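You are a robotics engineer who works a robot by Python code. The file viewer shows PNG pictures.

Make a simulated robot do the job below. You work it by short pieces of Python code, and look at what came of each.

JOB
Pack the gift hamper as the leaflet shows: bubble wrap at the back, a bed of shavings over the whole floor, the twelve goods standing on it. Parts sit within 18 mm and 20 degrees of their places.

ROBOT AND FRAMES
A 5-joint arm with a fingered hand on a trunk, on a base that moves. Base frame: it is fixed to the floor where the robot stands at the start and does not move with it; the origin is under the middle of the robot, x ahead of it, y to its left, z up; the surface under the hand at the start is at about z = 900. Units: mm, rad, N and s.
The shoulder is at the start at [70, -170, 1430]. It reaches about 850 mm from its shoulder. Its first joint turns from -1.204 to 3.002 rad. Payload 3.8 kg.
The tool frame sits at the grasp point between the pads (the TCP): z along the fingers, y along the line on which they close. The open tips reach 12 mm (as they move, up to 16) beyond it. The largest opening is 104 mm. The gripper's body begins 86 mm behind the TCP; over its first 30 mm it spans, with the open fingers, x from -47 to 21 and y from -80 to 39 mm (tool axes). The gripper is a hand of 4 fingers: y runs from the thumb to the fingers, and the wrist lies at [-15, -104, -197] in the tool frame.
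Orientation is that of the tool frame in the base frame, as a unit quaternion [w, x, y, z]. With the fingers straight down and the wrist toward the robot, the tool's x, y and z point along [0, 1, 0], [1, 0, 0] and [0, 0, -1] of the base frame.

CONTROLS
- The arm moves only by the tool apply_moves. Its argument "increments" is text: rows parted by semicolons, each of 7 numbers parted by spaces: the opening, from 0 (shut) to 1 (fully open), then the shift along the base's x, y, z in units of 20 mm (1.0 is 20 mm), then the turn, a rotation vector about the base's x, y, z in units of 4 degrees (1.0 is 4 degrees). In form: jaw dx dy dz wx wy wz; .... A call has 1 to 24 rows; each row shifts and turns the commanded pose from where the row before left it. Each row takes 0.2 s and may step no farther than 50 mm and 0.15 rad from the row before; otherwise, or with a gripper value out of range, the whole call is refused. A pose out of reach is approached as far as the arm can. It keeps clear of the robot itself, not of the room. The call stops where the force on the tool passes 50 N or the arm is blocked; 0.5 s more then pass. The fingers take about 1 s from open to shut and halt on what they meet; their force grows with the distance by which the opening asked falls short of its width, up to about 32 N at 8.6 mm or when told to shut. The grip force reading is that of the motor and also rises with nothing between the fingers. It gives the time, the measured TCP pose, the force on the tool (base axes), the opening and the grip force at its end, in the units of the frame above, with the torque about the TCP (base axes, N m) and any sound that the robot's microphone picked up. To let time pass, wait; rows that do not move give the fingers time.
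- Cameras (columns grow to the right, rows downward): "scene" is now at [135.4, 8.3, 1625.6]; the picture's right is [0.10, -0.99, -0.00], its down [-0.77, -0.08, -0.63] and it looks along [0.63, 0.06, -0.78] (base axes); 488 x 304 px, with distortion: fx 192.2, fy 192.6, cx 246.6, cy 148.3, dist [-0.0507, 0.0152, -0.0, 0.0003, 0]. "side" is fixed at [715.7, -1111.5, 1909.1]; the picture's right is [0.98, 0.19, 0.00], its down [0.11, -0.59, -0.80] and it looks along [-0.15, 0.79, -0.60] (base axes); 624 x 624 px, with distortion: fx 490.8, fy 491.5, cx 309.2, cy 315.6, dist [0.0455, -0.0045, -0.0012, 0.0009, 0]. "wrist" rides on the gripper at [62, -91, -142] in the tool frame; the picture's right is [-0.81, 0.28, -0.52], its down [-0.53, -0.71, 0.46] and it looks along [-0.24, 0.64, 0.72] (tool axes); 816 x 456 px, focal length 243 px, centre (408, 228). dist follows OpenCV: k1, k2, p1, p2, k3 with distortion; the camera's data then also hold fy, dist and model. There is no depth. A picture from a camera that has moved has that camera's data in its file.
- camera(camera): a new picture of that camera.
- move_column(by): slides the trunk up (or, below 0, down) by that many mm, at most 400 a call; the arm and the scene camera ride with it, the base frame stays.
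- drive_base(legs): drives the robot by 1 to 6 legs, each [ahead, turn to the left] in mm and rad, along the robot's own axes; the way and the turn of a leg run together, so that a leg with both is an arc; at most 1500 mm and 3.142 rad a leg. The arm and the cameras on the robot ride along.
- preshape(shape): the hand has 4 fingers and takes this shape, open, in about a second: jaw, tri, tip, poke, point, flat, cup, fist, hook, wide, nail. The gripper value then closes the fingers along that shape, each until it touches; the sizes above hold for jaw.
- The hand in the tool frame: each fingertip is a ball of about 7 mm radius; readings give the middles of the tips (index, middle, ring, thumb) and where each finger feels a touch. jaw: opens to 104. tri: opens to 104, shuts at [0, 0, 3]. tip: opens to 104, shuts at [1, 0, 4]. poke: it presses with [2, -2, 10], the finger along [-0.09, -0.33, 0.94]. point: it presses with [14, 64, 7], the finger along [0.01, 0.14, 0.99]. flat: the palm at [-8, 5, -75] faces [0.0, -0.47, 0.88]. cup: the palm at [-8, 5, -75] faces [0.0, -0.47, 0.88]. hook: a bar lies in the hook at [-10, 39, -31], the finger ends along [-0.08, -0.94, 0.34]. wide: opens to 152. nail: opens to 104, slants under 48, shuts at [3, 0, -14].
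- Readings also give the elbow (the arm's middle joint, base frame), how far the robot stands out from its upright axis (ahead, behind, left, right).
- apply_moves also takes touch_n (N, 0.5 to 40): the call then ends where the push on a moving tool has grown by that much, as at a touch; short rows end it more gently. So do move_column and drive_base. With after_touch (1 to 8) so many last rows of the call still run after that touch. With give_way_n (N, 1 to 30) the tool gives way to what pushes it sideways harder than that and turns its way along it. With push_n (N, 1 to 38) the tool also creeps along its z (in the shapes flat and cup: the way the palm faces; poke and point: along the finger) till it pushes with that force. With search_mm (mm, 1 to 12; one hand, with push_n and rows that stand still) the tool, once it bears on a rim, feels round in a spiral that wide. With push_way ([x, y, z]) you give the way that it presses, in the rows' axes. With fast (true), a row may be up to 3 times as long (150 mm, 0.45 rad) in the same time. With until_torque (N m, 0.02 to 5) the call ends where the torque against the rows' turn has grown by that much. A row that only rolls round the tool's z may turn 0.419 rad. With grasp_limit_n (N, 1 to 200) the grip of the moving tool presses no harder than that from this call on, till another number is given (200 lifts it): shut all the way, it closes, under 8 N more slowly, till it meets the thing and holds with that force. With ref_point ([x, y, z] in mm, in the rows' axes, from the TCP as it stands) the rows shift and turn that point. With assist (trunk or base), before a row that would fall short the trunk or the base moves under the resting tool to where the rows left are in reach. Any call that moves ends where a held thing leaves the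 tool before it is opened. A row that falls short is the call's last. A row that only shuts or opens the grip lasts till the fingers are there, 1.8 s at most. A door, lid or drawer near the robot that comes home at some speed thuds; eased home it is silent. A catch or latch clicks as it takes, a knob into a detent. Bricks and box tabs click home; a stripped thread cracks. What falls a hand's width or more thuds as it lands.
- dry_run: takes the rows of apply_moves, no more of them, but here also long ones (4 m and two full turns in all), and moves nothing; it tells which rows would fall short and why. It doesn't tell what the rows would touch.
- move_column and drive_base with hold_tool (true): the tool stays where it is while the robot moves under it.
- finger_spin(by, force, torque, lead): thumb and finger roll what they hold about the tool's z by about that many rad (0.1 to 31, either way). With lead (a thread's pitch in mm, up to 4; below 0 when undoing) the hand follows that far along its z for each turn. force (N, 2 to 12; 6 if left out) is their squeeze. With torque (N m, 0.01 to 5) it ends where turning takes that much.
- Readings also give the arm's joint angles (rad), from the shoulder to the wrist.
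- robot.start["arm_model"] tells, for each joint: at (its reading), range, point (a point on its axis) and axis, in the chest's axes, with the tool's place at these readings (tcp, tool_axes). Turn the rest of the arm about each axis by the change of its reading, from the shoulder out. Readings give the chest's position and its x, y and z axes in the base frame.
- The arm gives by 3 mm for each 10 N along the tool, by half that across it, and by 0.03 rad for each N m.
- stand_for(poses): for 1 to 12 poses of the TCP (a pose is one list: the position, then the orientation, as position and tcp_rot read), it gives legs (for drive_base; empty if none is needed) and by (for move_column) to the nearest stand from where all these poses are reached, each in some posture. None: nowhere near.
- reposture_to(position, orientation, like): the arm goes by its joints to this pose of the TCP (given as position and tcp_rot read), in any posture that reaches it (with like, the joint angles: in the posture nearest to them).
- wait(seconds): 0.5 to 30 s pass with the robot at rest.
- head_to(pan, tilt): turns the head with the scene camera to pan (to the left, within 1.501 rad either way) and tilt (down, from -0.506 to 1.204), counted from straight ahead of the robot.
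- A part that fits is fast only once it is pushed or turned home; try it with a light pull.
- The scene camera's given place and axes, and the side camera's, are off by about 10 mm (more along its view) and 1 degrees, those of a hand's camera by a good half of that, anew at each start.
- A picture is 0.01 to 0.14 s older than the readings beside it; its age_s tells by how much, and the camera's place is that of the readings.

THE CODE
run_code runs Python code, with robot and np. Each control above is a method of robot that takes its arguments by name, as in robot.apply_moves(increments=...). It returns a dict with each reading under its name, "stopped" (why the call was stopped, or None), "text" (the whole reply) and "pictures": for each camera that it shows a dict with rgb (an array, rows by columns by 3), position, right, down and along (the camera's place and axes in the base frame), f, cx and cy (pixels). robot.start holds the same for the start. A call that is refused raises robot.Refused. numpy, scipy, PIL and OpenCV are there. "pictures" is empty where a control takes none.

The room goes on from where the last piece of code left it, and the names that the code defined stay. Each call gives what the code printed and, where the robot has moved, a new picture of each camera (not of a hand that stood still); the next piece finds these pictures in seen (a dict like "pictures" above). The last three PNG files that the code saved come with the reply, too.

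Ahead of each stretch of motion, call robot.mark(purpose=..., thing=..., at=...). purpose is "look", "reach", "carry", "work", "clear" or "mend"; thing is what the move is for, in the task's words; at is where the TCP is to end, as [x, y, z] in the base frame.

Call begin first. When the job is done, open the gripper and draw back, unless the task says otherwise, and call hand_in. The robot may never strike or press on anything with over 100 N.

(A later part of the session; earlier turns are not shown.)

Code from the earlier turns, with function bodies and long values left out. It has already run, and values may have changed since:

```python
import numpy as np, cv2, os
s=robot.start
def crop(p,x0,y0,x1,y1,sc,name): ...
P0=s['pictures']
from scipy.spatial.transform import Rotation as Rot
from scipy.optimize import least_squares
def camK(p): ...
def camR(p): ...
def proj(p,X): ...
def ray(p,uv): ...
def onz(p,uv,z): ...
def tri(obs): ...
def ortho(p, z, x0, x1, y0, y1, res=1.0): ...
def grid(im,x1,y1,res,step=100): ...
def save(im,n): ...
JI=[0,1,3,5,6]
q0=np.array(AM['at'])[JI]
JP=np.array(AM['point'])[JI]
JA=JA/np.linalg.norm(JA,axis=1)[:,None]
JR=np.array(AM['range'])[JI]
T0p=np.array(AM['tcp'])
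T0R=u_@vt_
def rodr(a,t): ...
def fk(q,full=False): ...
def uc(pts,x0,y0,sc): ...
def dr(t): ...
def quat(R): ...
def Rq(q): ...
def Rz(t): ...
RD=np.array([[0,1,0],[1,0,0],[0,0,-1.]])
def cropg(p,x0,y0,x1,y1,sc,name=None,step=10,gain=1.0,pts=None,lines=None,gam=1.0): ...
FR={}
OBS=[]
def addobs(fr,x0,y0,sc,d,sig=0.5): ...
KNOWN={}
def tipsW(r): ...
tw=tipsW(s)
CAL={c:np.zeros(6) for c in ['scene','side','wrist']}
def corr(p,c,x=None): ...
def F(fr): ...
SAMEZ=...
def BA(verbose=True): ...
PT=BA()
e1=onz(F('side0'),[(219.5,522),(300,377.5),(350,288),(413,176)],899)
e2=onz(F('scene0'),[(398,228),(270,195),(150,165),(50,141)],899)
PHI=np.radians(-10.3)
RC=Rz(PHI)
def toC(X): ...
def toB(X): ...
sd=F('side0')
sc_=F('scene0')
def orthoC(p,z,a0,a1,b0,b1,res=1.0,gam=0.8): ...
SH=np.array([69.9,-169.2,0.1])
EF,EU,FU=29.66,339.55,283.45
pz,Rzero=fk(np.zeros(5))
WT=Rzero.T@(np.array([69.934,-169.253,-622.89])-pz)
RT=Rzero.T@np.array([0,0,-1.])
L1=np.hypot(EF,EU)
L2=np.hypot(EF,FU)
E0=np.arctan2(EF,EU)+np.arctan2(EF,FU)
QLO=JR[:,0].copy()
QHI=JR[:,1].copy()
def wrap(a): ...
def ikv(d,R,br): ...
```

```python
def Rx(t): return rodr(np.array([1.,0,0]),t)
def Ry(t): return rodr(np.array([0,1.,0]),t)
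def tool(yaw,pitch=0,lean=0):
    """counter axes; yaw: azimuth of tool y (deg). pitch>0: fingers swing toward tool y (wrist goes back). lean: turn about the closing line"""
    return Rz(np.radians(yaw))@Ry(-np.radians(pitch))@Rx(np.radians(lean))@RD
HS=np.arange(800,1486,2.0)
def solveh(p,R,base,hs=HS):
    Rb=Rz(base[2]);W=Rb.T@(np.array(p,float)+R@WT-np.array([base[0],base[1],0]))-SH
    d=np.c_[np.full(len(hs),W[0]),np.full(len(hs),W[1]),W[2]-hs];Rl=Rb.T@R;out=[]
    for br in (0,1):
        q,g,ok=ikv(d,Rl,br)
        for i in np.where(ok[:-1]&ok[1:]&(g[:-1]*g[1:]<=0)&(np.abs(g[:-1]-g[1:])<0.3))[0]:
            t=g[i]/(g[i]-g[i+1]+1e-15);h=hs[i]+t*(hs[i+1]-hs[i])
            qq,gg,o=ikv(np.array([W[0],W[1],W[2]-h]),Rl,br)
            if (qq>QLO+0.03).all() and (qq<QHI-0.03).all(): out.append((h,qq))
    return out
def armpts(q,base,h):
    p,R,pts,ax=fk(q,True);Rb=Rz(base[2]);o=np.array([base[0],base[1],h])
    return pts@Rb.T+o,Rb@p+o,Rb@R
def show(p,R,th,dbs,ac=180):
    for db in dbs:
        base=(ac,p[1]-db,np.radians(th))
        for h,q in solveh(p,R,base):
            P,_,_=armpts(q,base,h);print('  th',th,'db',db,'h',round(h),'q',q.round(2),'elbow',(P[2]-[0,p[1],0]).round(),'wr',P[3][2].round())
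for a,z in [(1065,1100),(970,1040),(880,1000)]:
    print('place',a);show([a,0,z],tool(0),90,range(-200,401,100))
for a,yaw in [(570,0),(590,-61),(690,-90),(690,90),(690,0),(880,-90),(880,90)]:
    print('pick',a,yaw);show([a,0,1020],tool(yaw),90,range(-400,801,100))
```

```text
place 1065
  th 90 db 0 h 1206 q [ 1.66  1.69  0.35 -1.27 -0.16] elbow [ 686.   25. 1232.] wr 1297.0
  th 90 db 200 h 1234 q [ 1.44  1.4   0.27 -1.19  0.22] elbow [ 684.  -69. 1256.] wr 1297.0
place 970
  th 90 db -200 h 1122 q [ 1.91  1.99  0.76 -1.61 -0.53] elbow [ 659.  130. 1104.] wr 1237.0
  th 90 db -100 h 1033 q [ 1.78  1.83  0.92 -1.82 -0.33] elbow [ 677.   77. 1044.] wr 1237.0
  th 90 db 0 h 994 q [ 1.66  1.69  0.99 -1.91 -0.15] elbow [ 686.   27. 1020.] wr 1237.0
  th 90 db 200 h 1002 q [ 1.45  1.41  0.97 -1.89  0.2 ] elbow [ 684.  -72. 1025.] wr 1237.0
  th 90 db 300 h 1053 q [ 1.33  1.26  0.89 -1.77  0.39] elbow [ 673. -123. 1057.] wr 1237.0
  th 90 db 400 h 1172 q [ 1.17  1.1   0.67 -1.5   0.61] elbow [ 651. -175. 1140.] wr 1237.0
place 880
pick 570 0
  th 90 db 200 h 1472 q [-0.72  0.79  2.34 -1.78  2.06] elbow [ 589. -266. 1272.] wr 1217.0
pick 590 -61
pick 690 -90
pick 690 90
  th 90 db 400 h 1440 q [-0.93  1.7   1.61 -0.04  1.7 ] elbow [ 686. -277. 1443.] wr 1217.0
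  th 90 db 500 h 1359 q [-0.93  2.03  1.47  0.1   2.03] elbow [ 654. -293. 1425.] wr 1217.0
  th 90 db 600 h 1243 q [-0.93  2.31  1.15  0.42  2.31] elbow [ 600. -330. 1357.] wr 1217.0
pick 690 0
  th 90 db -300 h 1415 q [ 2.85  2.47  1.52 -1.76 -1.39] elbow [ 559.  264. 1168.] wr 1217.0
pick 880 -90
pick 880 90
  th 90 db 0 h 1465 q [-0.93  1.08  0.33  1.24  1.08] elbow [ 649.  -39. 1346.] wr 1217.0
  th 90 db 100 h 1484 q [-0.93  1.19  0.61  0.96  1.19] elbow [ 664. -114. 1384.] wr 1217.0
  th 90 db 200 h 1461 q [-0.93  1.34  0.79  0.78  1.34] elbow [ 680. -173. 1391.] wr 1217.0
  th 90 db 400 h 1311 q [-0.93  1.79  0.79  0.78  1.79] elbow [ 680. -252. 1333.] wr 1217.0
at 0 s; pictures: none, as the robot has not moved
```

```python
for pitch in (0,12):
  for a,z in [(1065,930),(970,920),(890,960),(800,940)]:
    print('pitch',pitch,'a',a);show([a,0,z],tool(0,pitch),90,list(range(-400,-150,100))+[0]+list(range(300,701,50)))
for yaw in (90,-90):
    print('yaw',yaw);show([640,0,940],tool(yaw),90,range(-700,901,100))
```

```text
pitch 0 a 1065
  th 90 db 0 h 1036 q [ 1.66  1.69  0.35 -1.27 -0.16] elbow [ 686.   25. 1062.] wr 1127.0
pitch 0 a 970
  th 90 db -200 h 1002 q [ 1.91  1.99  0.76 -1.61 -0.53] elbow [659. 130. 984.] wr 1117.0
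  th 90 db 0 h 874 q [ 1.66  1.69  0.99 -1.91 -0.15] elbow [686.  27. 900.] wr 1117.0
  th 90 db 300 h 933 q [ 1.33  1.26  0.89 -1.77  0.39] elbow [ 673. -123.  937.] wr 1117.0
  th 90 db 350 h 978 q [ 1.26  1.18  0.81 -1.67  0.49] elbow [ 664. -149.  967.] wr 1117.0
  th 90 db 400 h 1052 q [ 1.17  1.1   0.67 -1.5   0.61] elbow [ 651. -175. 1020.] wr 1117.0
pitch 0 a 890
  th 90 db -300 h 1113 q [ 2.12  2.18  0.93 -1.68 -0.8 ] elbow [ 628.  189. 1036.] wr 1157.0
  th 90 db -300 h 1370 q [ 2.38  2.34  0.47 -1.05 -1.05] elbow [ 594.  186. 1220.] wr 1157.0
  th 90 db 400 h 997 q [ 1.17  1.09  1.11 -1.94  0.62] elbow [ 650. -174.  963.] wr 1157.0
  th 90 db 450 h 1069 q [ 1.07  1.    1.   -1.78  0.74] elbow [ 636. -206. 1008.] wr 1157.0
  th 90 db 450 h 1412 q [ 0.73  0.79  0.37 -0.93  1.08] elbow [ 590. -199. 1253.] wr 1157.0
pitch 0 a 800
  th 90 db -300 h 1417 q [ 2.71  2.45  0.89 -1.23 -1.3 ] elbow [ 566.  233. 1193.] wr 1137.0
  th 90 db 450 h 1451 q [ 0.38  0.68  0.85 -1.15  1.33] elbow [ 563. -254. 1217.] wr 1137.0
  th 90 db 500 h 1112 q [ 0.86  0.86  1.25 -1.9   0.96] elbow [ 606. -242.  990.] wr 1137.0
  th 90 db 500 h 1345 q [ 0.55  0.72  0.97 -1.4   1.22] elbow [ 574. -273. 1143.] wr 1137.0
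pitch 12 a 1065
  th 90 db 0 h 921 q [ 1.69  1.68  0.7  -1.41 -0.16] elbow [687.  30. 946.] wr 1101.0
  th 90 db 300 h 1023 q [ 1.21  1.28  0.54 -1.2   0.46] elbow [ 674. -127. 1016.] wr 1101.0
pitch 12 a 970
  th 90 db -200 h 950 q [ 2.04  1.95  1.02 -1.64 -0.6 ] elbow [665. 145. 920.] wr 1091.0
  th 90 db -200 h 1364 q [ 2.68  2.23  0.48 -0.77 -1.21] elbow [ 617.  150. 1191.] wr 1091.0
  th 90 db 0 h 822 q [ 1.69  1.68  1.16 -1.87 -0.16] elbow [687.  30. 847.] wr 1091.0
  th 90 db 300 h 882 q [ 1.24  1.29  1.09 -1.76  0.43] elbow [ 676. -133.  880.] wr 1091.0
  th 90 db 300 h 1431 q [ 0.34  0.88  0.32 -0.54  1.31] elbow [ 612. -131. 1238.] wr 1091.0
  th 90 db 350 h 927 q [ 1.14  1.22  1.04 -1.68  0.54] elbow [ 668. -163.  906.] wr 1091.0
  th 90 db 350 h 1388 q [ 0.42  0.9   0.43 -0.7   1.24] elbow [ 615. -167. 1207.] wr 1091.0
  th 90 db 400 h 997 q [ 1.02  1.14  0.97 -1.56  0.69] elbow [ 658. -194.  948.] wr 1091.0
  th 90 db 400 h 1318 q [ 0.54  0.93  0.56 -0.9   1.15] elbow [ 621. -200. 1159.] wr 1091.0
pitch 12 a 890
  th 90 db -300 h 1166 q [ 2.46  2.17  1.16 -1.59 -1.02] elbow [ 631.  227. 1037.] wr 1131.0
  th 90 db -300 h 1224 q [ 2.56  2.2   1.11 -1.48 -1.11] elbow [ 624.  236. 1074.] wr 1131.0
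  th 90 db -200 h 943 q [ 2.06  1.96  1.35 -1.97 -0.62] elbow [663. 143. 909.] wr 1131.0
  th 90 db 350 h 1461 q [ 0.06  0.86  0.96 -1.    1.53] elbow [ 606. -237. 1241.] wr 1131.0
  th 90 db 400 h 979 q [ 1.01  1.14  1.32 -1.91  0.7 ] elbow [ 657. -193.  928.] wr 1131.0
  th 90 db 400 h 1408 q [ 0.21  0.87  0.98 -1.12  1.41] elbow [ 608. -254. 1200.] wr 1131.0
  th 90 db 450 h 1073 q [ 0.84  1.04  1.24 -1.75  0.88] elbow [ 642. -233.  981.] wr 1131.0
  th 90 db 450 h 1316 q [ 0.42  0.9   1.04 -1.31  1.25] elbow [ 615. -268. 1135.] wr 1131.0
pitch 12 a 800
  th 90 db -300 h 1150 q [ 2.61  2.21  1.52 -1.86 -1.15] elbow [621. 241. 990.] wr 1111.0
  th 90 db -300 h 1177 q [ 2.66  2.23  1.5  -1.81 -1.19] elbow [ 618.  248. 1007.] wr 1111.0
  th 90 db 300 h 1448 q [-0.31  0.88  1.46 -1.26  1.81] elbow [ 611. -269. 1233.] wr 1111.0
  th 90 db 350 h 1418 q [-0.15  0.86  1.44 -1.34  1.68] elbow [ 607. -283. 1194.] wr 1111.0
  th 90 db 400 h 1368 q [ 0.03  0.86  1.43 -1.46  1.55] elbow [ 605. -293. 1147.] wr 1111.0
  th 90 db 450 h 1279 q [ 0.27  0.87  1.46 -1.63  1.37] elbow [ 609. -294. 1076.] wr 1111.0
yaw 90
  th 90 db 300 h 1435 q [-0.93  1.32  1.76 -0.19  1.32] elbow [ 678. -280. 1361.] wr 1137.0
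  th 90 db 400 h 1359 q [-0.93  1.72  1.78 -0.21  1.72] elbow [ 685. -271. 1367.] wr 1137.0
  th 90 db 500 h 1286 q [-0.93  2.08  1.64 -0.07  2.08] elbow [ 646. -280. 1362.] wr 1137.0
  th 90 db 600 h 1190 q [-0.93  2.36  1.34  0.23  2.36] elbow [ 588. -320. 1312.] wr 1137.0
yaw -90
at 0 s; pictures: none, as the robot has not moved
```

```python
sd=F('side0')
th=np.radians(np.arange(22.5,400,45));L=[]
for z in (200,): L.append(proj(sd,np.c_[272*np.cos(th),272*np.sin(th),0*th+z]))
t=np.linspace(0,6.3,40)
L.append((proj(sd,np.c_[75*np.cos(t),0*t-255,75+75*np.sin(t)]),(255,0,0)))
L.append((proj(sd,np.c_[75*np.cos(t),0*t-309,75+75*np.sin(t)]),(0,0,255)))
_=cropg(sd,95,405,275,585,6,'a.png',gam=0.55,lines=L)
# hand outline overlay
Rt=Rq(s['tcp_rot']);pt=np.array(s['position']);L=[]
for x in (-28,):
    for y in range(-140,81,20): L.append((proj(sd,pt+np.array([[x,y,-220],[x,y,20]])@Rt.T),(0,255,255) if y else (255,0,0)))
    for z in range(-220,21,20): L.append((proj(sd,pt+np.array([[x,-140,z],[x,80,z]])@Rt.T),(0,255,255) if z else (255,0,0)))
_=cropg(sd,235,295,365,435,8,'b.png',gam=0.7,lines=L)
P,_,_=armpts(q0,(0,0,0),1429.6);L=[proj(sd,P)]
for c,r in [(P[1],70),(P[2],60),(P[3],45),((P[2]+P[3])/2,45)]:
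    L.append((proj(sd,c+r*np.cos(t)[:,None]*sd['right']+r*np.sin(t)[:,None]*sd['down']),(255,0,0)))
_=cropg(sd,60,130,360,430,3,'c.png',gam=0.7,lines=L)
```

```text
at 0 s; pictures: a.png, b.png, c.png
```

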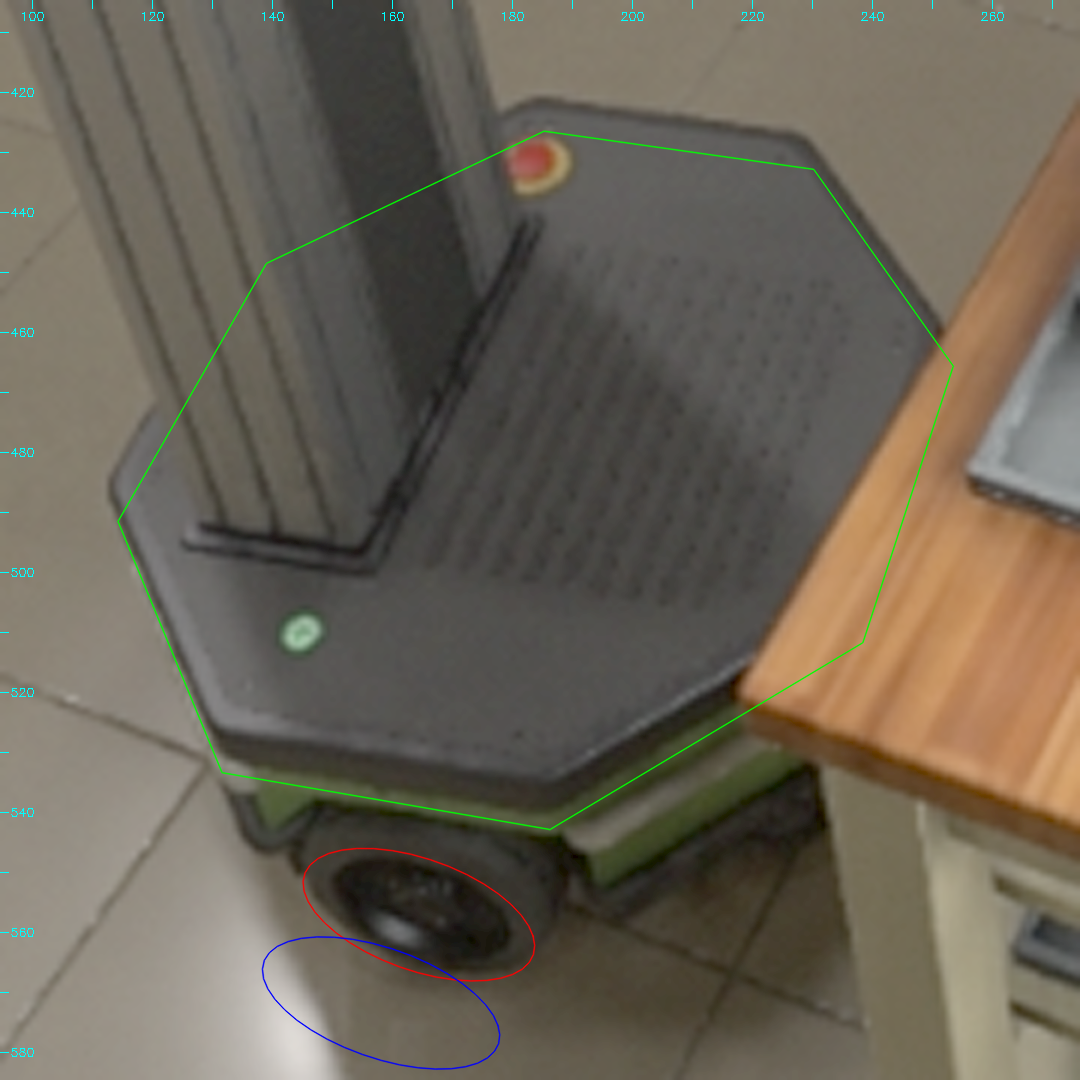

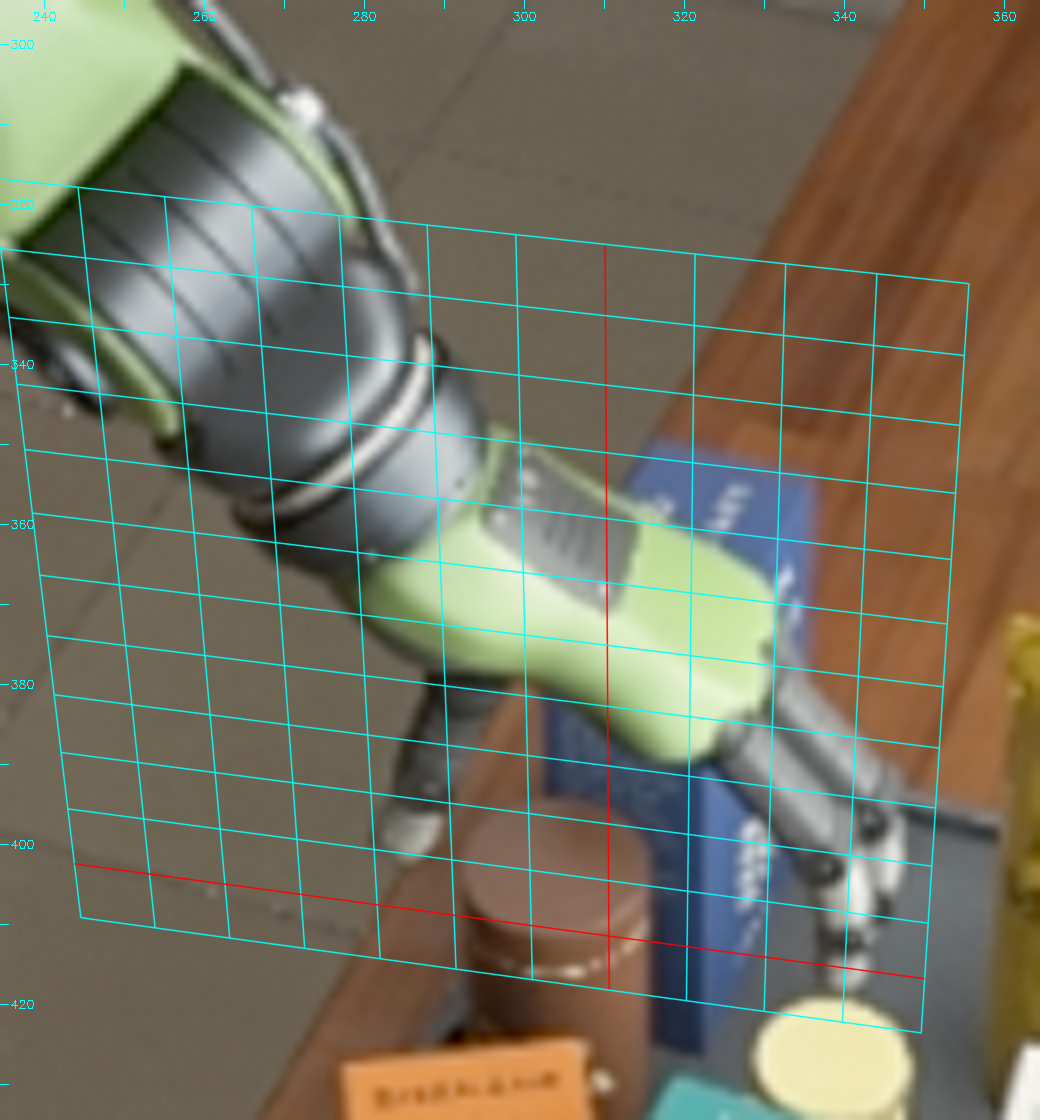

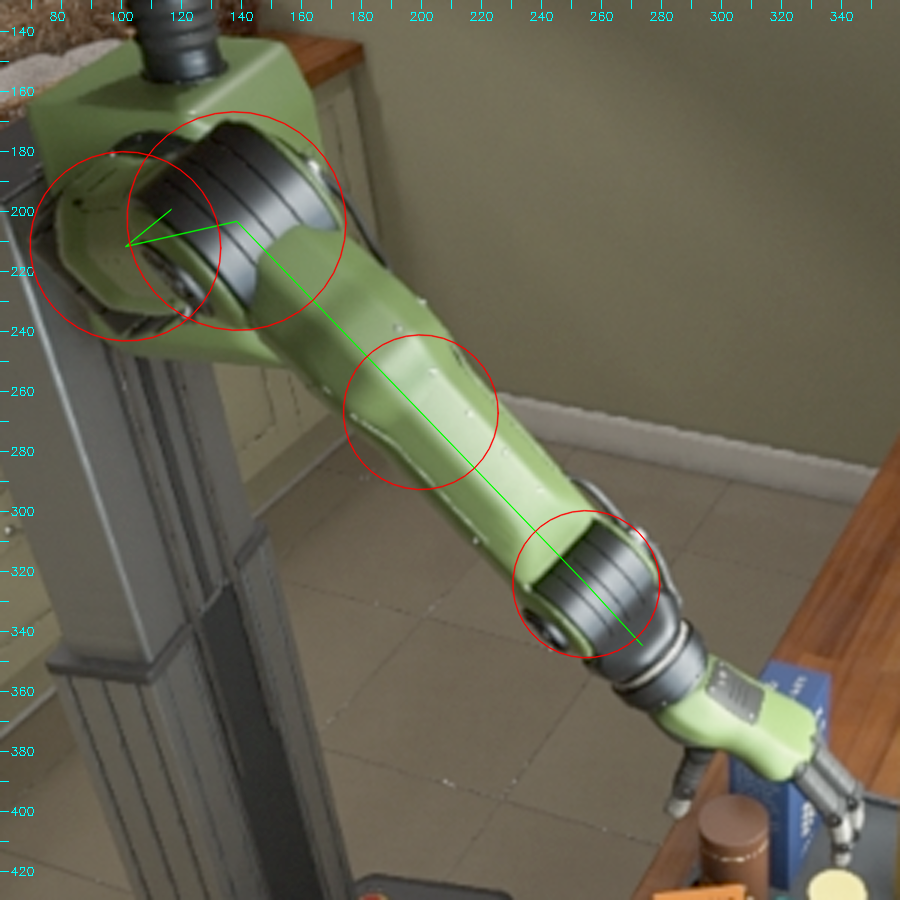

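```python
LIB=r'''
def rodv(a,t):
    K=np.array([[0,-a[2],a[1]],[a[2],0,-a[0]],[-a[1],a[0],0]])
    return np.eye(3)+np.sin(t)[:,None,None]*K+(1-np.cos(t))[:,None,None]*(K@K)
def fkv(Q):
    Q=np.atleast_2d(Q);n=len(Q);R=np.tile(np.eye(3),(n,1,1));t=np.zeros((n,3));pts=[]
    for i in range(5):
        pts.append(R@JP[i]+t)
        Ri=rodv(JA[i],Q[:,i]-q0[i]);ti=JP[i]-Ri@JP[i]
        t=np.einsum('nij,nj->ni',R,ti)+t;R=R@Ri
    return R@T0p+t,R@T0R,np.stack(pts,1)
def fkw(X):
    # X rows: a,b,theta,h,q0..q4  -> counter axes
    X=np.atleast_2d(X);p,R,pts=fkv(X[:,4:]);Rb=rodv(np.array([0,0,1.]),X[:,2]);o=X[:,[0,1,3]]
    return np.einsum('nij,nj->ni',Rb,p)+o,Rb@R,np.einsum('nij,nkj->nki',Rb,pts)+o[:,None]
def handsph(gap,cam=True):
    y=gap/2+7;S=[]
    for x,dz in ((6,0),(-11,1),(-28,-3)):
        pip=np.array([x,min(56,22+0.55*y),-30+dz-(59-y)*0.05]);tip=np.array([x,y,3+dz]);m=np.array([x,22,-70])
        S+=[[*tip,7.5],[*(tip*0.5+pip*0.5+[0,2,0]),8.5],[*pip,9.5],[*(pip+m)/2,9.5],[*m,12]]
    tb=np.array([2,-48,-75]);tip=np.array([0,-y,2.5])
    S+=[[*tip,8],[*(tip*.75+tb*.25+[0,-3,0]),10],[*(tip*.5+tb*.5+[0,-3,0]),11],[*(tip*.25+tb*.75),13],[*tb,18]]
    for x in (-28,3):
        for yy,zz in ((15,-88),(-10,-102),(-35,-114),(-58,-124)): S.append([x,yy,zz,20])
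    S+=[[-15,-72,-153,42]]
    if cam: S+=[[62,-91,-142,25]]
    return np.array(S,float)
def spheres(X,gap,held=None):
    p,R,pts=fkw(X);H=handsph(gap)
    if held is not None: H=np.vstack([H,held])
    C=p[:,None]+np.einsum('nij,kj->nki',R,H[:,:3]);r=list(H[:,3]);A=[]
    for t in (0.25,0.5,0.75): A.append(pts[:,1]*(1-t)+pts[:,2]*t);r.append(58)
    A.append(pts[:,2]);r.append(62)
    for t in (0.2,0.4,0.6,0.8,1.0): A.append(pts[:,2]*(1-t)+pts[:,3]*t);r.append(48)
    return np.concatenate([C,np.stack(A,1)],1),np.array(r),len(H)
def Box(c,h,R=None): return dict(k='b',c=np.array(c,float),h=np.array(h,float),R=np.eye(3) if R is None else R)
def Cyl(a,b,z0,z1,r): return dict(k='c',c=np.array([a,b,(z0+z1)/2]),h=np.array([r,r,(z1-z0)/2]),R=np.eye(3))
def BoxMM(a0,a1,b0,b1,z0,z1): return Box([(a0+a1)/2,(b0+b1)/2,(z0+z1)/2],[(a1-a0)/2,(b1-b0)/2,(z1-z0)/2])
def sdf(o,P):
    L=(P-o['c'])@o['R']
    if o['k']=='b': d=np.abs(L)-o['h']
    else: d=np.stack([np.hypot(L[...,0],L[...,1])-o['h'][0],np.abs(L[...,2])-o['h'][2]],-1)
    return np.linalg.norm(np.maximum(d,0),axis=-1)+np.minimum(d.max(-1),0)
def clearance(X,gap,held=None,skip=(),det=False):
    C,r,nh=spheres(X,gap,held);ks=[k for k in OBST if k not in skip and k.split('#')[0] not in skip]
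    D=np.stack([sdf(OBST[k],C)-r for k in ks],-1)
    if det:
        out={}
        for i,k in enumerate(ks):
            n,j=np.unravel_index(D[...,i].argmin(),D.shape[:2]);out[k]=(round(float(D[n,j,i])),int(n),'arm' if j>=nh else ('held' if j>=len(handsph(gap)) else 'hand%d'%j))
        return sorted(out.items(),key=lambda t:t[1][0])[:5]
    return D.min(-1),nh
def state(r):
    q=np.array(r['joint angles'])[JI];Rc=np.array(r['chest axes']);th=np.arctan2(Rc[0,1],Rc[0,0])-PHI
    p,R=fk(q);o=toC(r['position'])-Rz(th)@p
    return np.r_[o[0],o[1],th,o[2],q]
def dense(Q,n=200):
    from scipy.interpolate import CubicSpline
    Q=np.array(Q);d=np.r_[0,np.cumsum(np.linalg.norm(np.diff(Q,axis=0),axis=1)+1e-9)]
    if len(Q)==2: t=np.linspace(0,1,n)[:,None];return Q[0]*(1-t)+Q[1]*t
    return CubicSpline(d,Q,bc_type='natural')(np.linspace(0,d[-1],n))
def mkrows(X,Q,g0,g1,smm=42,srad=0.125,sq=0.2,ease=True,nmax=24):
    D=dense(Q);p,R,_=fkv(D)
    st=np.maximum(np.maximum(np.linalg.norm(np.diff(p,axis=0),axis=1)/smm,Rot.from_matrix(R[1:]@R[:-1].transpose(0,2,1)).magnitude()/srad),np.abs(np.diff(D,axis=0)).max(1)/sq)
    c=np.r_[0,np.cumsum(st)];tot=c[-1]
    n=int(np.ceil(tot+(1.6 if ease else 0)));n=max(n,2)
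    w=np.ones(n)
    if ease and n>=5: w[[0,-1]]=0.4;w[[1,-2]]=0.8
    elif ease and n>=3: w[[0,-1]]=0.6
    u=np.r_[0,np.cumsum(w)]/w.sum()*tot
    Qs=np.stack([np.interp(u,c,D[:,j]) for j in range(5)],1);p,R,_=fkv(Qs);Rb=Rz(X[2]+PHI)
    dp=np.diff(p,axis=0)@Rb.T/20;dw=Rot.from_matrix(R[1:]@R[:-1].transpose(0,2,1)).as_rotvec()@Rb.T/np.radians(4)
    g=np.linspace(g0,g1,n+1)[1:] if g0 is not None else np.full(n,g1)
    return [' '.join(['%.4f'%g[i]]+['%.4f'%v for v in np.r_[dp[i],dw[i]]]) for i in range(n)],Qs
def withq(X,Q):
    Q=np.atleast_2d(Q);return np.c_[np.tile(X[:4],(len(Q),1)),Q]
def drivepath(X,legs,n=12):
    X=np.array(X,float);out=[X.copy()]
    for d,t in legs:
        x0=out[-1]
        for u in np.linspace(0,1,n+1)[1:]:
            ch=d*u*np.sinc(t*u/2/np.pi);x=x0.copy();x[0]+=ch*np.cos(x0[2]+t*u/2);x[1]+=ch*np.sin(x0[2]+t*u/2);x[2]+=t*u;out.append(x)
    return np.array(out)
'''
exec(LIB)
OBST={'counter':BoxMM(498,1240,-460,1720,0,899),'wall':BoxMM(1235,1400,-900,1800,0,2400),'sill':BoxMM(1185,1300,-900,260,960,1010),
 'leaflet':Box([1063,718,1033],[3,212,152],Ry(np.arctan2(147,266))),
 'basket#N':Box([840,261,951],[5,200,54],Ry(-0.19)),'basket#F':Box([1112,261,951],[5,200,54],Ry(0.19)),
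 'basket#L':Box([976,456,951],[140,5,54],Rx(-0.19)),'basket#R':Box([976,66,951],[140,5,54],Rx(0.19)),
 'pads':BoxMM(545,925,675,860,900,980),'sink':BoxMM(470,1240,-1400,-640,0,900)}
ZT=907
def boxfrom(k):
    P=np.array([toC(PT[k+c]) for c in ('NL','FL','FR','NR')]);c=P.mean(0)
    u=(P[1]-P[0]+P[2]-P[3])/2;v=(P[0]-P[3]+P[1]-P[2])/2
    ang=(np.arctan2(u[1],u[0])*np.linalg.norm(u)+(np.arctan2(v[1],v[0])-np.pi/2)*np.linalg.norm(v))/(np.linalg.norm(u)+np.linalg.norm(v))
    print(k,c.round(1),np.linalg.norm(u).round(1),np.linalg.norm(v).round(1),np.degrees(ang).round(1),'H',(c[2]-ZT).round(1))
    return Box([c[0],c[1],(c[2]+ZT)/2],[np.linalg.norm(u)/2,np.linalg.norm(v)/2,(c[2]-ZT)/2],Rz(ang))
for n,k in dict(oats='o',toffee='f',tea='t',mint='m',red='r').items(): OBST[n]=boxfrom(k)
for n,r_ in dict(honey=27,brown=28,dark=27,purple=28,bottle=29).items():
    c=toC(PT[n]);print(n,c.round(1));OBST[n]=Cyl(c[0],c[1],ZT,c[2],r_)
u0,u1=toC(PT['uN']),toC(PT['uF']);c=(u0+u1)/2;print(c,u1-u0)
OBST['muesli']=Box([c[0],c[1],(c[2]+ZT)/2],[50,24,(c[2]-ZT)/2],Rz(np.arctan2(*(u1-u0)[[1,0]])))
OBST['pink']=BoxMM(925,975,-90,-10,ZT,1065)
X=state(s);print(X)
legs=[[0,np.radians(8)],[0,0]]
for pitch in (0,10,20):
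    print(pitch);
    for db in (300,350,400,450): show([890,0,1030],tool(0,pitch),90,[db],ac=205)
```

```text
o [ 597.2  -90.8 1075.4] 54.0 99.2 -0.1 H 168.4
f [ 593.2 -260.  1006.7] 69.3 38.9 29.0 H 99.7
t [ 687.2 -277.2 1031.8] 72.5 52.7 -4.0 H 124.8
m [ 769.9 -195.2 1000.9] 63.3 38.9 2.7 H 93.9
r [ 866.7  -85.9 1095.9] 52.8 53.7 -14.8 H 188.9
honey [ 683.2 -196.4  993.1]
brown [ 590.  -181.7 1025.2]
dark [ 796.8 -308.5  993.1]
purple [ 895.3 -323.2 1045.7]
bottle [ 860.4 -223.9 1105.1]
[ 754.113 -110.987 1096.76 ] [ 98.401 -19.372  -0.02 ]
[   1.712   -0.715    0.18  1430.099   -0.925    2.438    1.566    0.005    2.438]
0
  th 90 db 450 h 1120 q [ 1.06  1.    1.12 -1.89  0.75] elbow [ 659. -204. 1056.] wr 1227.0
10
  th 90 db 450 h 1128 q [ 0.87  1.03  1.31 -1.85  0.86] elbow [ 665. -227. 1037.] wr 1206.0
  th 90 db 450 h 1418 q [ 0.37  0.85  1.07 -1.32  1.29] elbow [ 630. -272. 1221.] wr 1206.0
20
  th 90 db 350 h 1449 q [-0.16  1.    1.4  -1.32  1.7 ] elbow [ 660. -280. 1264.] wr 1180.0
  th 90 db 400 h 1039 q [ 0.86  1.17  1.53 -1.96  0.8 ] elbow [ 687. -210.  976.] wr 1180.0
  th 90 db 400 h 1391 q [ 0.05  1.    1.4  -1.43  1.53] elbow [ 659. -291. 1208.] wr 1180.0
  th 90 db 450 h 1196 q [ 0.52  1.06  1.45 -1.73  1.12] elbow [ 670. -271. 1067.] wr 1180.0
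  th 90 db 450 h 1238 q [ 0.43  1.04  1.44 -1.67  1.2 ] elbow [ 667. -281. 1094.] wr 1180.0
at 0 s; pictures: none, as the robot has not moved
```

```python
LIB2=r'''
def plan(X,qg,gap,held=None,skip=(),up=None,wup=0,N=12,marg=25,via=None,wp=0.004,wr=0.5,endfree=2,verbose=True):
    """joint path at fixed base and trunk. up: tool-frame vector that should stay vertical"""
    qs=X[4:];K=[qs]+([] if via is None else [np.array(v) for v in via])+[np.array(qg)]
    K=np.array(K);d=np.r_[0,np.cumsum(np.linalg.norm(np.diff(K,axis=0),axis=1)+1e-9)];t=np.linspace(0,d[-1],N+1)
    Qi=np.stack([np.interp(t,d,K[:,j]) for j in range(5)],1)
    De,_=clearance(withq(X,Qi[[0,-1]]),gap,held,skip)
    u=np.linspace(0,1,2*N+1)[:,None]
    M=np.minimum(np.minimum(De[0]+u*400,De[1]+(1-u)*400),marg)
    def res(x):
        Q=np.vstack([qs,x.reshape(-1,5),qg]);Q2=np.zeros((2*N+1,5));Q2[::2]=Q;Q2[1::2]=(Q[1:]+Q[:-1])/2
        XX=withq(X,Q2);p,R,_=fkw(XX);D,_=clearance(XX,gap,held,skip)
        r=[np.diff(Q,axis=0).ravel(),3*np.diff(Q,2,axis=0).ravel(),wp*np.diff(p[::2],axis=0).ravel(),3*wp*np.diff(p[::2],2,axis=0).ravel(),wr*np.diff(R[::2],axis=0).ravel(),0.05*np.maximum(M-D,0).ravel()]
        if up is not None: r.append(wup*(R@up)[:,:2].ravel())
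        return np.concatenate(r)
    lo=np.tile(QLO+0.02,N-1);hi=np.tile(QHI-0.02,N-1)
    so=least_squares(res,np.clip(Qi[1:-1].ravel(),lo+1e-6,hi-1e-6),bounds=(lo,hi),max_nfev=40)
    Q=np.vstack([qs,so.x.reshape(-1,5),qg])
    if verbose: report(X,Q,gap,held,skip,up)
    return Q
def report(X,Q,gap,held=None,skip=(),up=None):
    XX=withq(X,dense(Q,60));p,R,_=fkw(XX)
    print(' path len',np.linalg.norm(np.diff(p,axis=0),axis=1).sum().round(),'straight',np.linalg.norm(p[-1]-p[0]).round(),'z',p[:,2].min().round(),p[:,2].max().round(),'tilt',None if up is None else np.degrees(np.arccos(np.clip((R@up)[:,2],-1,1))).max().round(1),clearance(XX,gap,held,skip,True))
def ypl(R):
    e=Rot.from_matrix(R@RD.T).as_euler('ZYX',degrees=True);return np.array([e[0],-e[1],e[2]])
def ikq(X,p,R,wo=(100,100,100),qi=None,freeh=False,wh=0.0):
    """nearest joint solution; wo: weights (mm per rad) for the turn about counter a,b,z"""
    x0=np.r_[X[4:] if qi is None else qi,X[3]]
    def res(x):
        Y=np.r_[X[:3],x[5] if freeh else X[3],x[:5]];pp,RR,_=fkw(Y)
        return np.r_[10*(pp[0]-p),np.array(wo)*Rot.from_matrix(RR[0]@R.T).as_rotvec(),(wh+1e-4)*(x[5]-X[3])]
    lo=np.r_[QLO+0.02,700];hi=np.r_[QHI-0.02,1484]
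    so=least_squares(res,np.clip(x0,lo+1e-6,hi-1e-6),bounds=(lo,hi),x_scale=[1,1,1,1,1,300])
    return np.r_[X[:3],so.x[5] if freeh else X[3],so.x[:5]]
def desc(X,n=''):
    p,R,P=fkw(X);print(n,'base',X[:2].round(),np.degrees(X[2]).round(1),'h',X[3].round(),'q',X[4:].round(2),'tcp',p[0].round(1),'ypl',ypl(R[0]).round(1),'elbow',P[0,2].round())
'''
exec(LIB2)
Rt=Rq(s['tcp_rot']);WCAM_p=Rt.T@(P0['wrist']['position']-np.array(s['position']));WCAM_R=camR(P0['wrist'])@Rt
def wcam(X):
    p,R,_=fkw(X);p=toB(p[0]);R=RC@R[0];q=dict(P0['wrist']);q['position']=p+R@WCAM_p;q['right'],q['down'],q['along']=WCAM_R@R.T;return corr(q,'wrist')
def leaf(u,v): # u from left edge, v from top edge, mm
    return np.array([1137,927,1166.])+u*np.array([0,-1,0])+v*np.array([-147,0,-266])/304
X=state(s)
b_c=305
ch=np.arctan2(b_c-X[1],205-X[0]);th1=2*ch-np.pi/2;dl=np.pi/2-th1;ln=np.hypot(b_c-X[1],205-X[0])/np.sinc(dl/2/np.pi)
legs=[[0,th1-X[2]],[ln,dl]];print(legs)
DP=drivepath(X,legs);print(clearance(DP,104,det=True));X1=DP[-1];desc(X1)
for p,yaw,pit in [((900,640,1040),0,20),((915,620,1030),5,25),((930,640,1030),0,20),((890,765,1030),0,5),((890,765,960),0,0)]:
    Y=ikq(X1,np.array(p),tool(yaw,pit),qi=[0.3,0.85,1.0,-1.2,1.3]);desc(Y);print(clearance(Y,104,det=True)[:3])
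    print(proj(wcam(Y),toB([leaf(0,0),leaf(420,0),leaf(420,297),leaf(0,297),leaf(265,215),leaf(365,215),leaf(365,290),leaf(265,290)])).round().tolist())
```

```text
[[0, np.float64(0.21738789731916955)], [np.float64(389.0839522978368), np.float64(1.173639516520311)]]
[('muesli', (45, 12, 'hand5')), ('red', (66, 13, 'hand10')), ('oats', (72, 12, 'hand15')), ('bottle', (91, 8, 'hand10')), ('tea', (110, 0, 'hand5'))]
 base [205. 305.] 90.0 h 1430.0 q [-0.92  2.44  1.57  0.    2.44] tcp [ 599.   893.2 1153.1] ypl [90. -0.  0.] elbow [ 594.  599. 1562.]
 base [205. 305.] 90.0 h 1430.0 q [-0.24  1.08  1.48 -1.39  1.78] tcp [ 900.  640. 1040.] ypl [-0.7 24.6 -0.9] elbow [ 674.  365. 1269.]
[('pads', (40, 0, 'hand15')), ('leaflet', (98, 0, 'hand5')), ('counter', (106, 0, 'hand15'))]
[[273.0, -63.0], [531.0, 169.0], [430.0, 338.0], [97.0, 160.0], [370.0, 233.0], [430.0, 271.0], [401.0, 317.0], [338.0, 283.0]]
 base [205. 305.] 90.0 h 1430.0 q [-0.44  1.17  1.49 -1.22  1.94] tcp [ 915.  620. 1030.] ypl [ 5.  26.3 -0.1] elbow [ 687.  345. 1299.]
[('pads', (55, 0, 'hand15')), ('leaflet', (80, 0, 'hand5')), ('counter', (95, 0, 'hand15'))]
[[284.0, -49.0], [541.0, 171.0], [429.0, 352.0], [102.0, 150.0], [367.0, 232.0], [430.0, 276.0], [398.0, 326.0], [330.0, 284.0]]
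 base [205. 305.] 90.0 h 1430.0 q [-0.19  1.07  1.33 -1.26  1.73] tcp [ 930.  640. 1030.] ypl [-0.6 23.8 -0.8] elbow [ 671.  374. 1263.]
[('pads', (34, 0, 'hand15')), ('leaflet', (66, 0, 'hand5')), ('counter', (97, 0, 'hand15'))]
[[262.0, -97.0], [548.0, 168.0], [437.0, 353.0], [62.0, 158.0], [372.0, 239.0], [437.0, 280.0], [406.0, 331.0], [336.0, 294.0]]
 base [205. 305.] 90.0 h 1430.0 q [ 0.48  0.82  0.91 -1.28  1.22] tcp [ 890.  765. 1030.] ypl [-0.6  6.  -0.9] elbow [ 622.  509. 1238.]
[('pads', (33, 0, 'hand15')), ('leaflet', (89, 0, 'hand5')), ('counter', (114, 0, 'hand15'))]
[[409.0, -79.0], [653.0, 185.0], [507.0, 331.0], [263.0, 183.0], [470.0, 245.0], [518.0, 279.0], [485.0, 313.0], [437.0, 283.0]]
 base [205. 305.] 90.0 h 1430.0 q [ 0.65  0.75  0.48 -0.98  1.15] tcp [890. 765. 960.] ypl [ 0.2 -0.2  0.3] elbow [ 606.  548. 1249.]
[('pads', (-30, 0, 'hand15')), ('counter', (49, 0, 'hand5')), ('leaflet', (52, 0, 'hand5'))]
[[483.0, -288.0], [785.0, 136.0], [558.0, 316.0], [283.0, 131.0], [525.0, 213.0], [580.0, 257.0], [535.0, 295.0], [481.0, 258.0]]
at 0 s; pictures: none, as the robot has not moved
```

```python
OBST['pads']=BoxMM(545,925,675,860,900,980)
best=[]
for a in (900,920,940,955):
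  for b in (560,590,620):
    for z in (975,1000,1030,1060):
      for yaw,pit in ((0,10),(0,25),(-12,15),(-25,15)):
        Y=ikq(X1,np.array([a,b,z]),tool(yaw,pit),qi=[0.0,1.0,1.2,-1.2,1.5]);cl=clearance(Y,104)[0].min()
        uv=proj(wcam(Y),toB([leaf(0,0),leaf(420,0),leaf(420,297),leaf(0,297),leaf(265,215),leaf(365,215),leaf(365,290),leaf(265,290),leaf(10,120),leaf(10,200)]))
        A=cv2.contourArea(uv[4:8].astype(np.float32))
        if cl>35 and uv[4:8,0].max()<395 and uv[8:,1].min()>0 and uv[8:,0].min()>0: best.append((A,cl,Y,uv))
best.sort(key=lambda t:-t[0])
for A,cl,Y,uv in best[:6]: desc(Y,'%d %d'%(A**.5,cl));print(uv.round().tolist())
```

```text
84 65 base [205. 305.] 90.0 h 1430.0 q [-0.51  1.25  1.44 -1.29  2.05] tcp [ 955.  590. 1060.] ypl [-0.5 32.9 -0.8] elbow [ 697.  349. 1323.]
[[184.0, -74.0], [494.0, 182.0], [386.0, 391.0], [-118.0, 169.0], [304.0, 259.0], [383.0, 303.0], [348.0, 366.0], [259.0, 326.0], [99.0, 14.0], [20.0, 80.0]]
84 46 base [205. 305.] 90.0 h 1430.0 q [-0.87  1.39  1.45 -1.06  2.46] tcp [ 955.   560.  1029.9] ypl [ 3.2 29.4  4.8] elbow [ 708.  348. 1369.]
[[197.0, -75.0], [511.0, 146.0], [394.0, 365.0], [-21.0, 149.0], [308.0, 226.0], [389.0, 273.0], [353.0, 335.0], [266.0, 290.0], [130.0, 11.0], [71.0, 72.0]]
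81 61 base [205. 305.] 90.0 h 1430.0 q [-0.8   1.34  1.51 -1.17  2.36] tcp [ 940.   560.  1029.9] ypl [ 2.  30.4  2.9] elbow [ 705.  340. 1355.]
[[199.0, -82.0], [502.0, 147.0], [391.0, 353.0], [-31.0, 135.0], [309.0, 220.0], [387.0, 266.0], [352.0, 325.0], [268.0, 281.0], [129.0, 1.0], [68.0, 60.0]]
79 79 base [205. 305.] 90.0 h 1430.0 q [-0.54  1.26  1.5  -1.34  2.07] tcp [ 940.  590. 1060.] ypl [-0.6 33.1 -0.9] elbow [ 697.  347. 1325.]
[[195.0, -62.0], [489.0, 181.0], [386.0, 379.0], [-81.0, 166.0], [309.0, 253.0], [383.0, 295.0], [350.0, 354.0], [266.0, 316.0], [117.0, 21.0], [44.0, 83.0]]
79 83 base [205. 305.] 90.0 h 1430.0 q [-0.74  1.33  1.62 -1.45  2.28] tcp [ 920.   560.  1059.9] ypl [-0.8 36.3 -1. ] elbow [ 704.  343. 1352.]
[[179.0, -59.0], [463.0, 173.0], [364.0, 362.0], [-112.0, 143.0], [286.0, 237.0], [361.0, 280.0], [327.0, 338.0], [242.0, 298.0], [99.0, 13.0], [23.0, 68.0]]
74 88 base [205. 305.] 90.0 h 1430.0 q [-0.56  1.26  1.58 -1.41  2.1 ] tcp [ 920.  590. 1060.] ypl [-0.7 33.1 -0.9] elbow [ 698.  345. 1327.]
[[209.0, -50.0], [484.0, 178.0], [386.0, 364.0], [-38.0, 163.0], [314.0, 245.0], [384.0, 285.0], [352.0, 340.0], [275.0, 303.0], [137.0, 29.0], [72.0, 87.0]]
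at 0 s; pictures: none, as the robot has not moved
```

```python
LOG=[];NF=[0]
def rec(r,tag=''):
    global X,RR_
    RR_=r;X=state(r);LOG.append((tag,{k:v for k,v in r.items() if k!='pictures'}))
    ex=[l for l in r['text'].split('\n') if not any(l.startswith(k) for k in ('time_s','position','tcp_rot','force','torque','finger_gap','finger_force','shape','fingertips:','joint angles','elbow','trunk travel','robot x','stands out','chest','head pan'))]
    print(tag,'t',r['time_s'],'stop',r['stopped'],'tcpC',toC(r['position']).round(1),'ypl',ypl(RC.T@Rq(r['tcp_rot'])).round(1),'F',toC(r['force']).round(1),'gap',r['finger_gap'],'gf',r['finger_force'],'base',X[:2].round(1),np.degrees(X[2]).round(2),'h',X[3].round(1),'q',X[4:].round(2),ex)
    return r
def mark(purpose,thing,pC): robot.mark(purpose=purpose,thing=thing,at=[float(round(v,1)) for v in toB(pC)])
def snap(cams=('scene','wrist','side')):
    NF[0]+=1;out=[]
    for c in cams:
        r=robot.camera(camera=c);FR[c+str(NF[0])]=(c,r['pictures'][c]);out.append(c+str(NF[0]))
    print('frames',out);return out
def tcp(X): return fkw(X)[0][0]
def drive(legs,**k): return rec(robot.drive_base(legs=[[float(a),float(b)] for a,b in legs],**k),'drive')
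mark('reach','bubble wrap',tcp(X1))
r=drive(legs)
print(r['text'])
r=rec(robot.head_to(pan=-1.2,tilt=0.8),'head')
snap()
```

```text
drive t 4.6 stop None tcpC [ 580.1  906.8 1152.5] ypl [91.4 -0.1 -0. ] F [-0.1 -0.4 -0.4] gap 103.6 gf 0.2 base [201.4 308.6] 91.42 h 1429.2 q [-0.92  2.44  1.57  0.    2.44] ['cut short: leg 2']
time_s: 4.6
position: [732.9, 788.5, 1152.5]
tcp_rot: [0.0, 0.078, 0.997, -0.001]
force: [-0.2, -0.4, -0.4]
torque: [0.01, 0.04, 0.0]
finger_gap: 103.6
finger_force: 0.2
shape: jaw
fingertips: [[6.1, 57.4, 2.4], [-11.0, 59.2, 3.9], [-28.0, 58.9, -0.2], [0.4, -59.3, 1.9]]
joint angles: [-0.925, 2.44, 0.0, 1.566, 0.0, 0.005, 2.44]
elbow: [683.2, 499.0, 1562.9]
trunk travel left (down, up): [-883.0, 57.0]
robot x, y, heading: [249.7, 266.7, 1.419]
stands out: [665.0, 272.0, 309.0, 471.0]
chest position: [252.1, 269.4, 1431.4]
chest axes: [[0.1543, 0.988, -0.0007], [-0.988, 0.1543, 0.0], [0.0001, 0.0007, 1.0]]
head pan, tilt: [0.103, 0.887]
cut short: leg 2
head t 6.5 stop None tcpC [ 579.7  907.9 1152.6] ypl [91.4 -0.   0. ] F [-0.4  0.   0.8] gap 103.6 gf 0.0 base [201.1 309.6] 91.43 h 1429.3 q [-0.92  2.44  1.57  0.    2.44] []
frames ['scene1', 'wrist1', 'side1']
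at 6 s; pictures: scene, wrist, side
```

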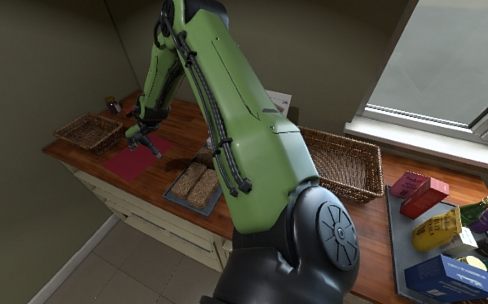

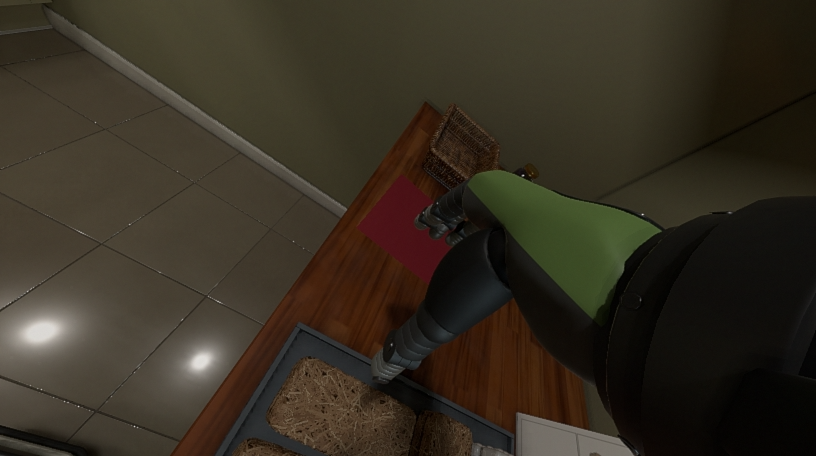

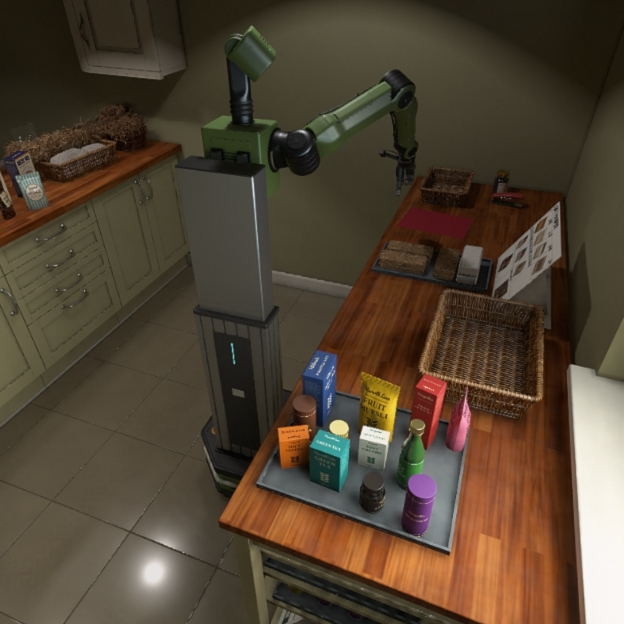

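```python
Y=ikq(X,np.array([945,572,1032]),tool(0,31),qi=[-0.8,1.34,1.5,-1.17,2.36]);desc(Y)
Q=plan(X,Y[4:],104,marg=45)
rows,Qs=mkrows(X,Q,None,1.0);print(len(rows));print(Qs.round(2))
print(robot.dry_run(increments='; '.join(rows))['text'])
_=cropg(F('wrist1'),200,300,540,456,4,'a.png',gam=0.6)
```

```text
base [201. 310.] 91.4 h 1429.0 q [-0.68  1.27  1.44 -1.23  2.22] tcp [ 945.  572. 1032.] ypl [ 0.1 32.2  0. ] elbow [ 694.  352. 1333.]
 path len 530.0 straight 511.0 z 1032.0 1153.0 tilt None [('pads', (44, 47, 'hand15')), ('leaflet', (60, 59, 'hand5')), ('basket#L', (87, 59, 'hand10')), ('counter', (91, 59, 'hand15')), ('basket#N', (111, 59, 'hand23'))]
16
[[-0.92  2.44  1.57  0.    2.44]
 [-0.93  2.4   1.58 -0.03  2.43]
 [-0.92  2.31  1.59 -0.11  2.41]
 [-0.92  2.2   1.61 -0.22  2.38]
 [-0.92  2.1   1.62 -0.32  2.36]
 [-0.91  2.01  1.63 -0.41  2.34]
 [-0.9   1.92  1.63 -0.51  2.32]
 [-0.89  1.84  1.63 -0.6   2.3 ]
 [-0.87  1.76  1.63 -0.69  2.28]
 [-0.86  1.68  1.62 -0.78  2.27]
 [-0.83  1.61  1.6  -0.86  2.26]
 [-0.81  1.54  1.58 -0.94  2.25]
 [-0.78  1.47  1.56 -1.02  2.24]
 [-0.75  1.4   1.53 -1.09  2.23]
 [-0.72  1.34  1.49 -1.16  2.23]
 [-0.69  1.29  1.46 -1.21  2.22]
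 [-0.68  1.27  1.44 -1.23  2.22]]
every row is in reach
fingertips at the last pose, as now bent (base frame): [[1083.0, 390.0, 1061.0], [1081.0, 373.0, 1061.0], [1076.0, 356.0, 1064.0], [984.0, 402.0, 999.0]]
at 6 s; pictures: scene, wrist, side, a.png
```

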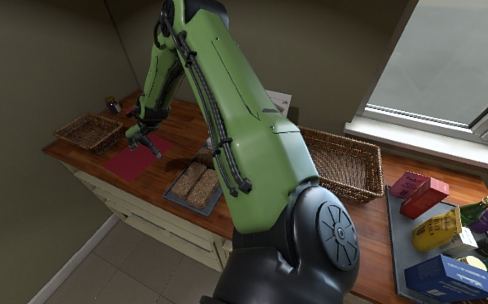

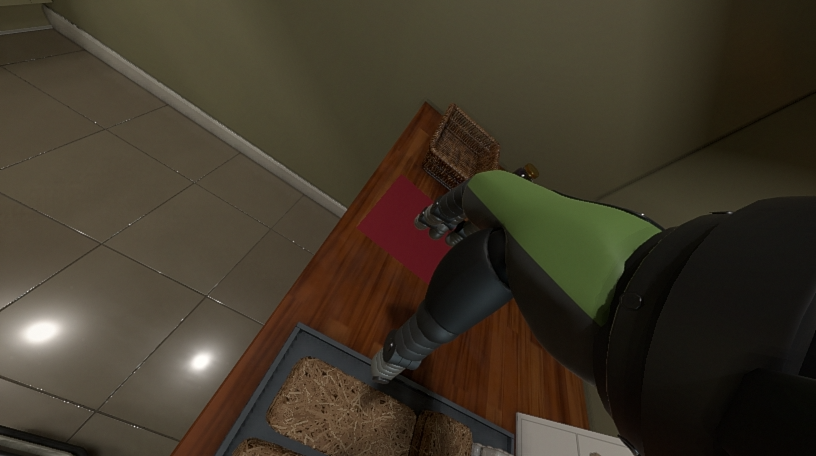

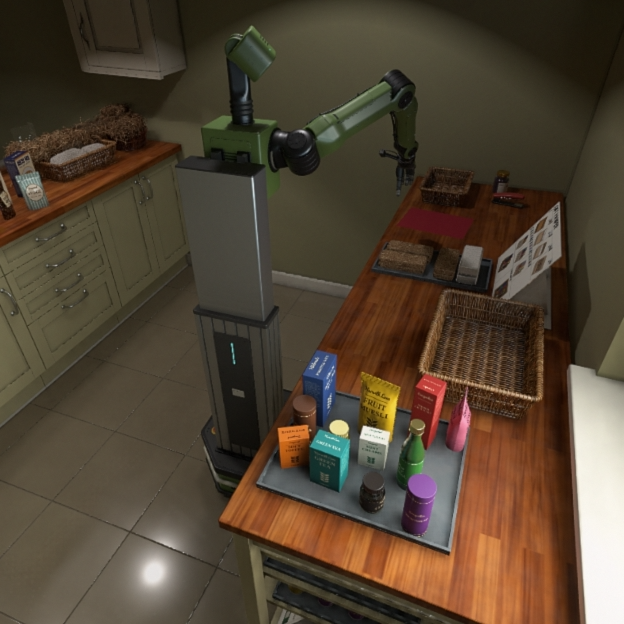

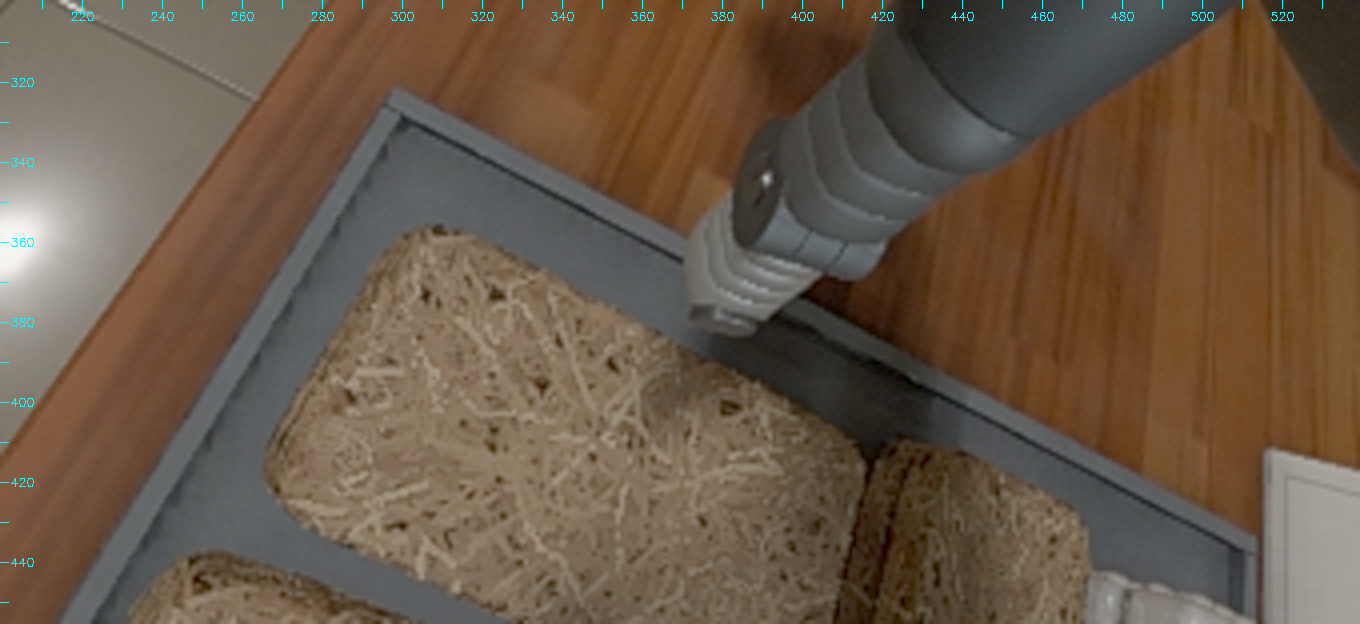

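```python
def move(rows,tag='move',**k):
    for i in range(0,len(rows),24):
        r=rec(robot.apply_moves(increments='; '.join(rows[i:i+24]),**k),tag)
        if r['stopped']: break
    return r
mark('look','leaflet',tcp(Y))
r=move(rows);desc(Y,'aim')
snap()
_=cropg(F('wrist2'),0,0,520,400,3,'a.png',gam=0.7,step=0)
```

```text
move t 10.2 stop None tcpC [ 945.6  571.4 1031.4] ypl [ 0.2 32.1 -0.2] F [-0.4 -0.8 -0.3] gap 103.6 gf 0.0 base [201.6 308.9] 91.44 h 1429.9 q [-0.67  1.26  1.44 -1.23  2.21] ["joints allow a turn about the tool's z of: [0.175, 0.0]"]
aim base [201. 310.] 91.4 h 1429.0 q [-0.68  1.27  1.44 -1.23  2.22] tcp [ 945.  572. 1032.] ypl [ 0.1 32.2  0. ] elbow [ 694.  352. 1333.]
frames ['scene2', 'wrist2', 'side2']
at 10 s; pictures: scene, wrist, side, a.png
```

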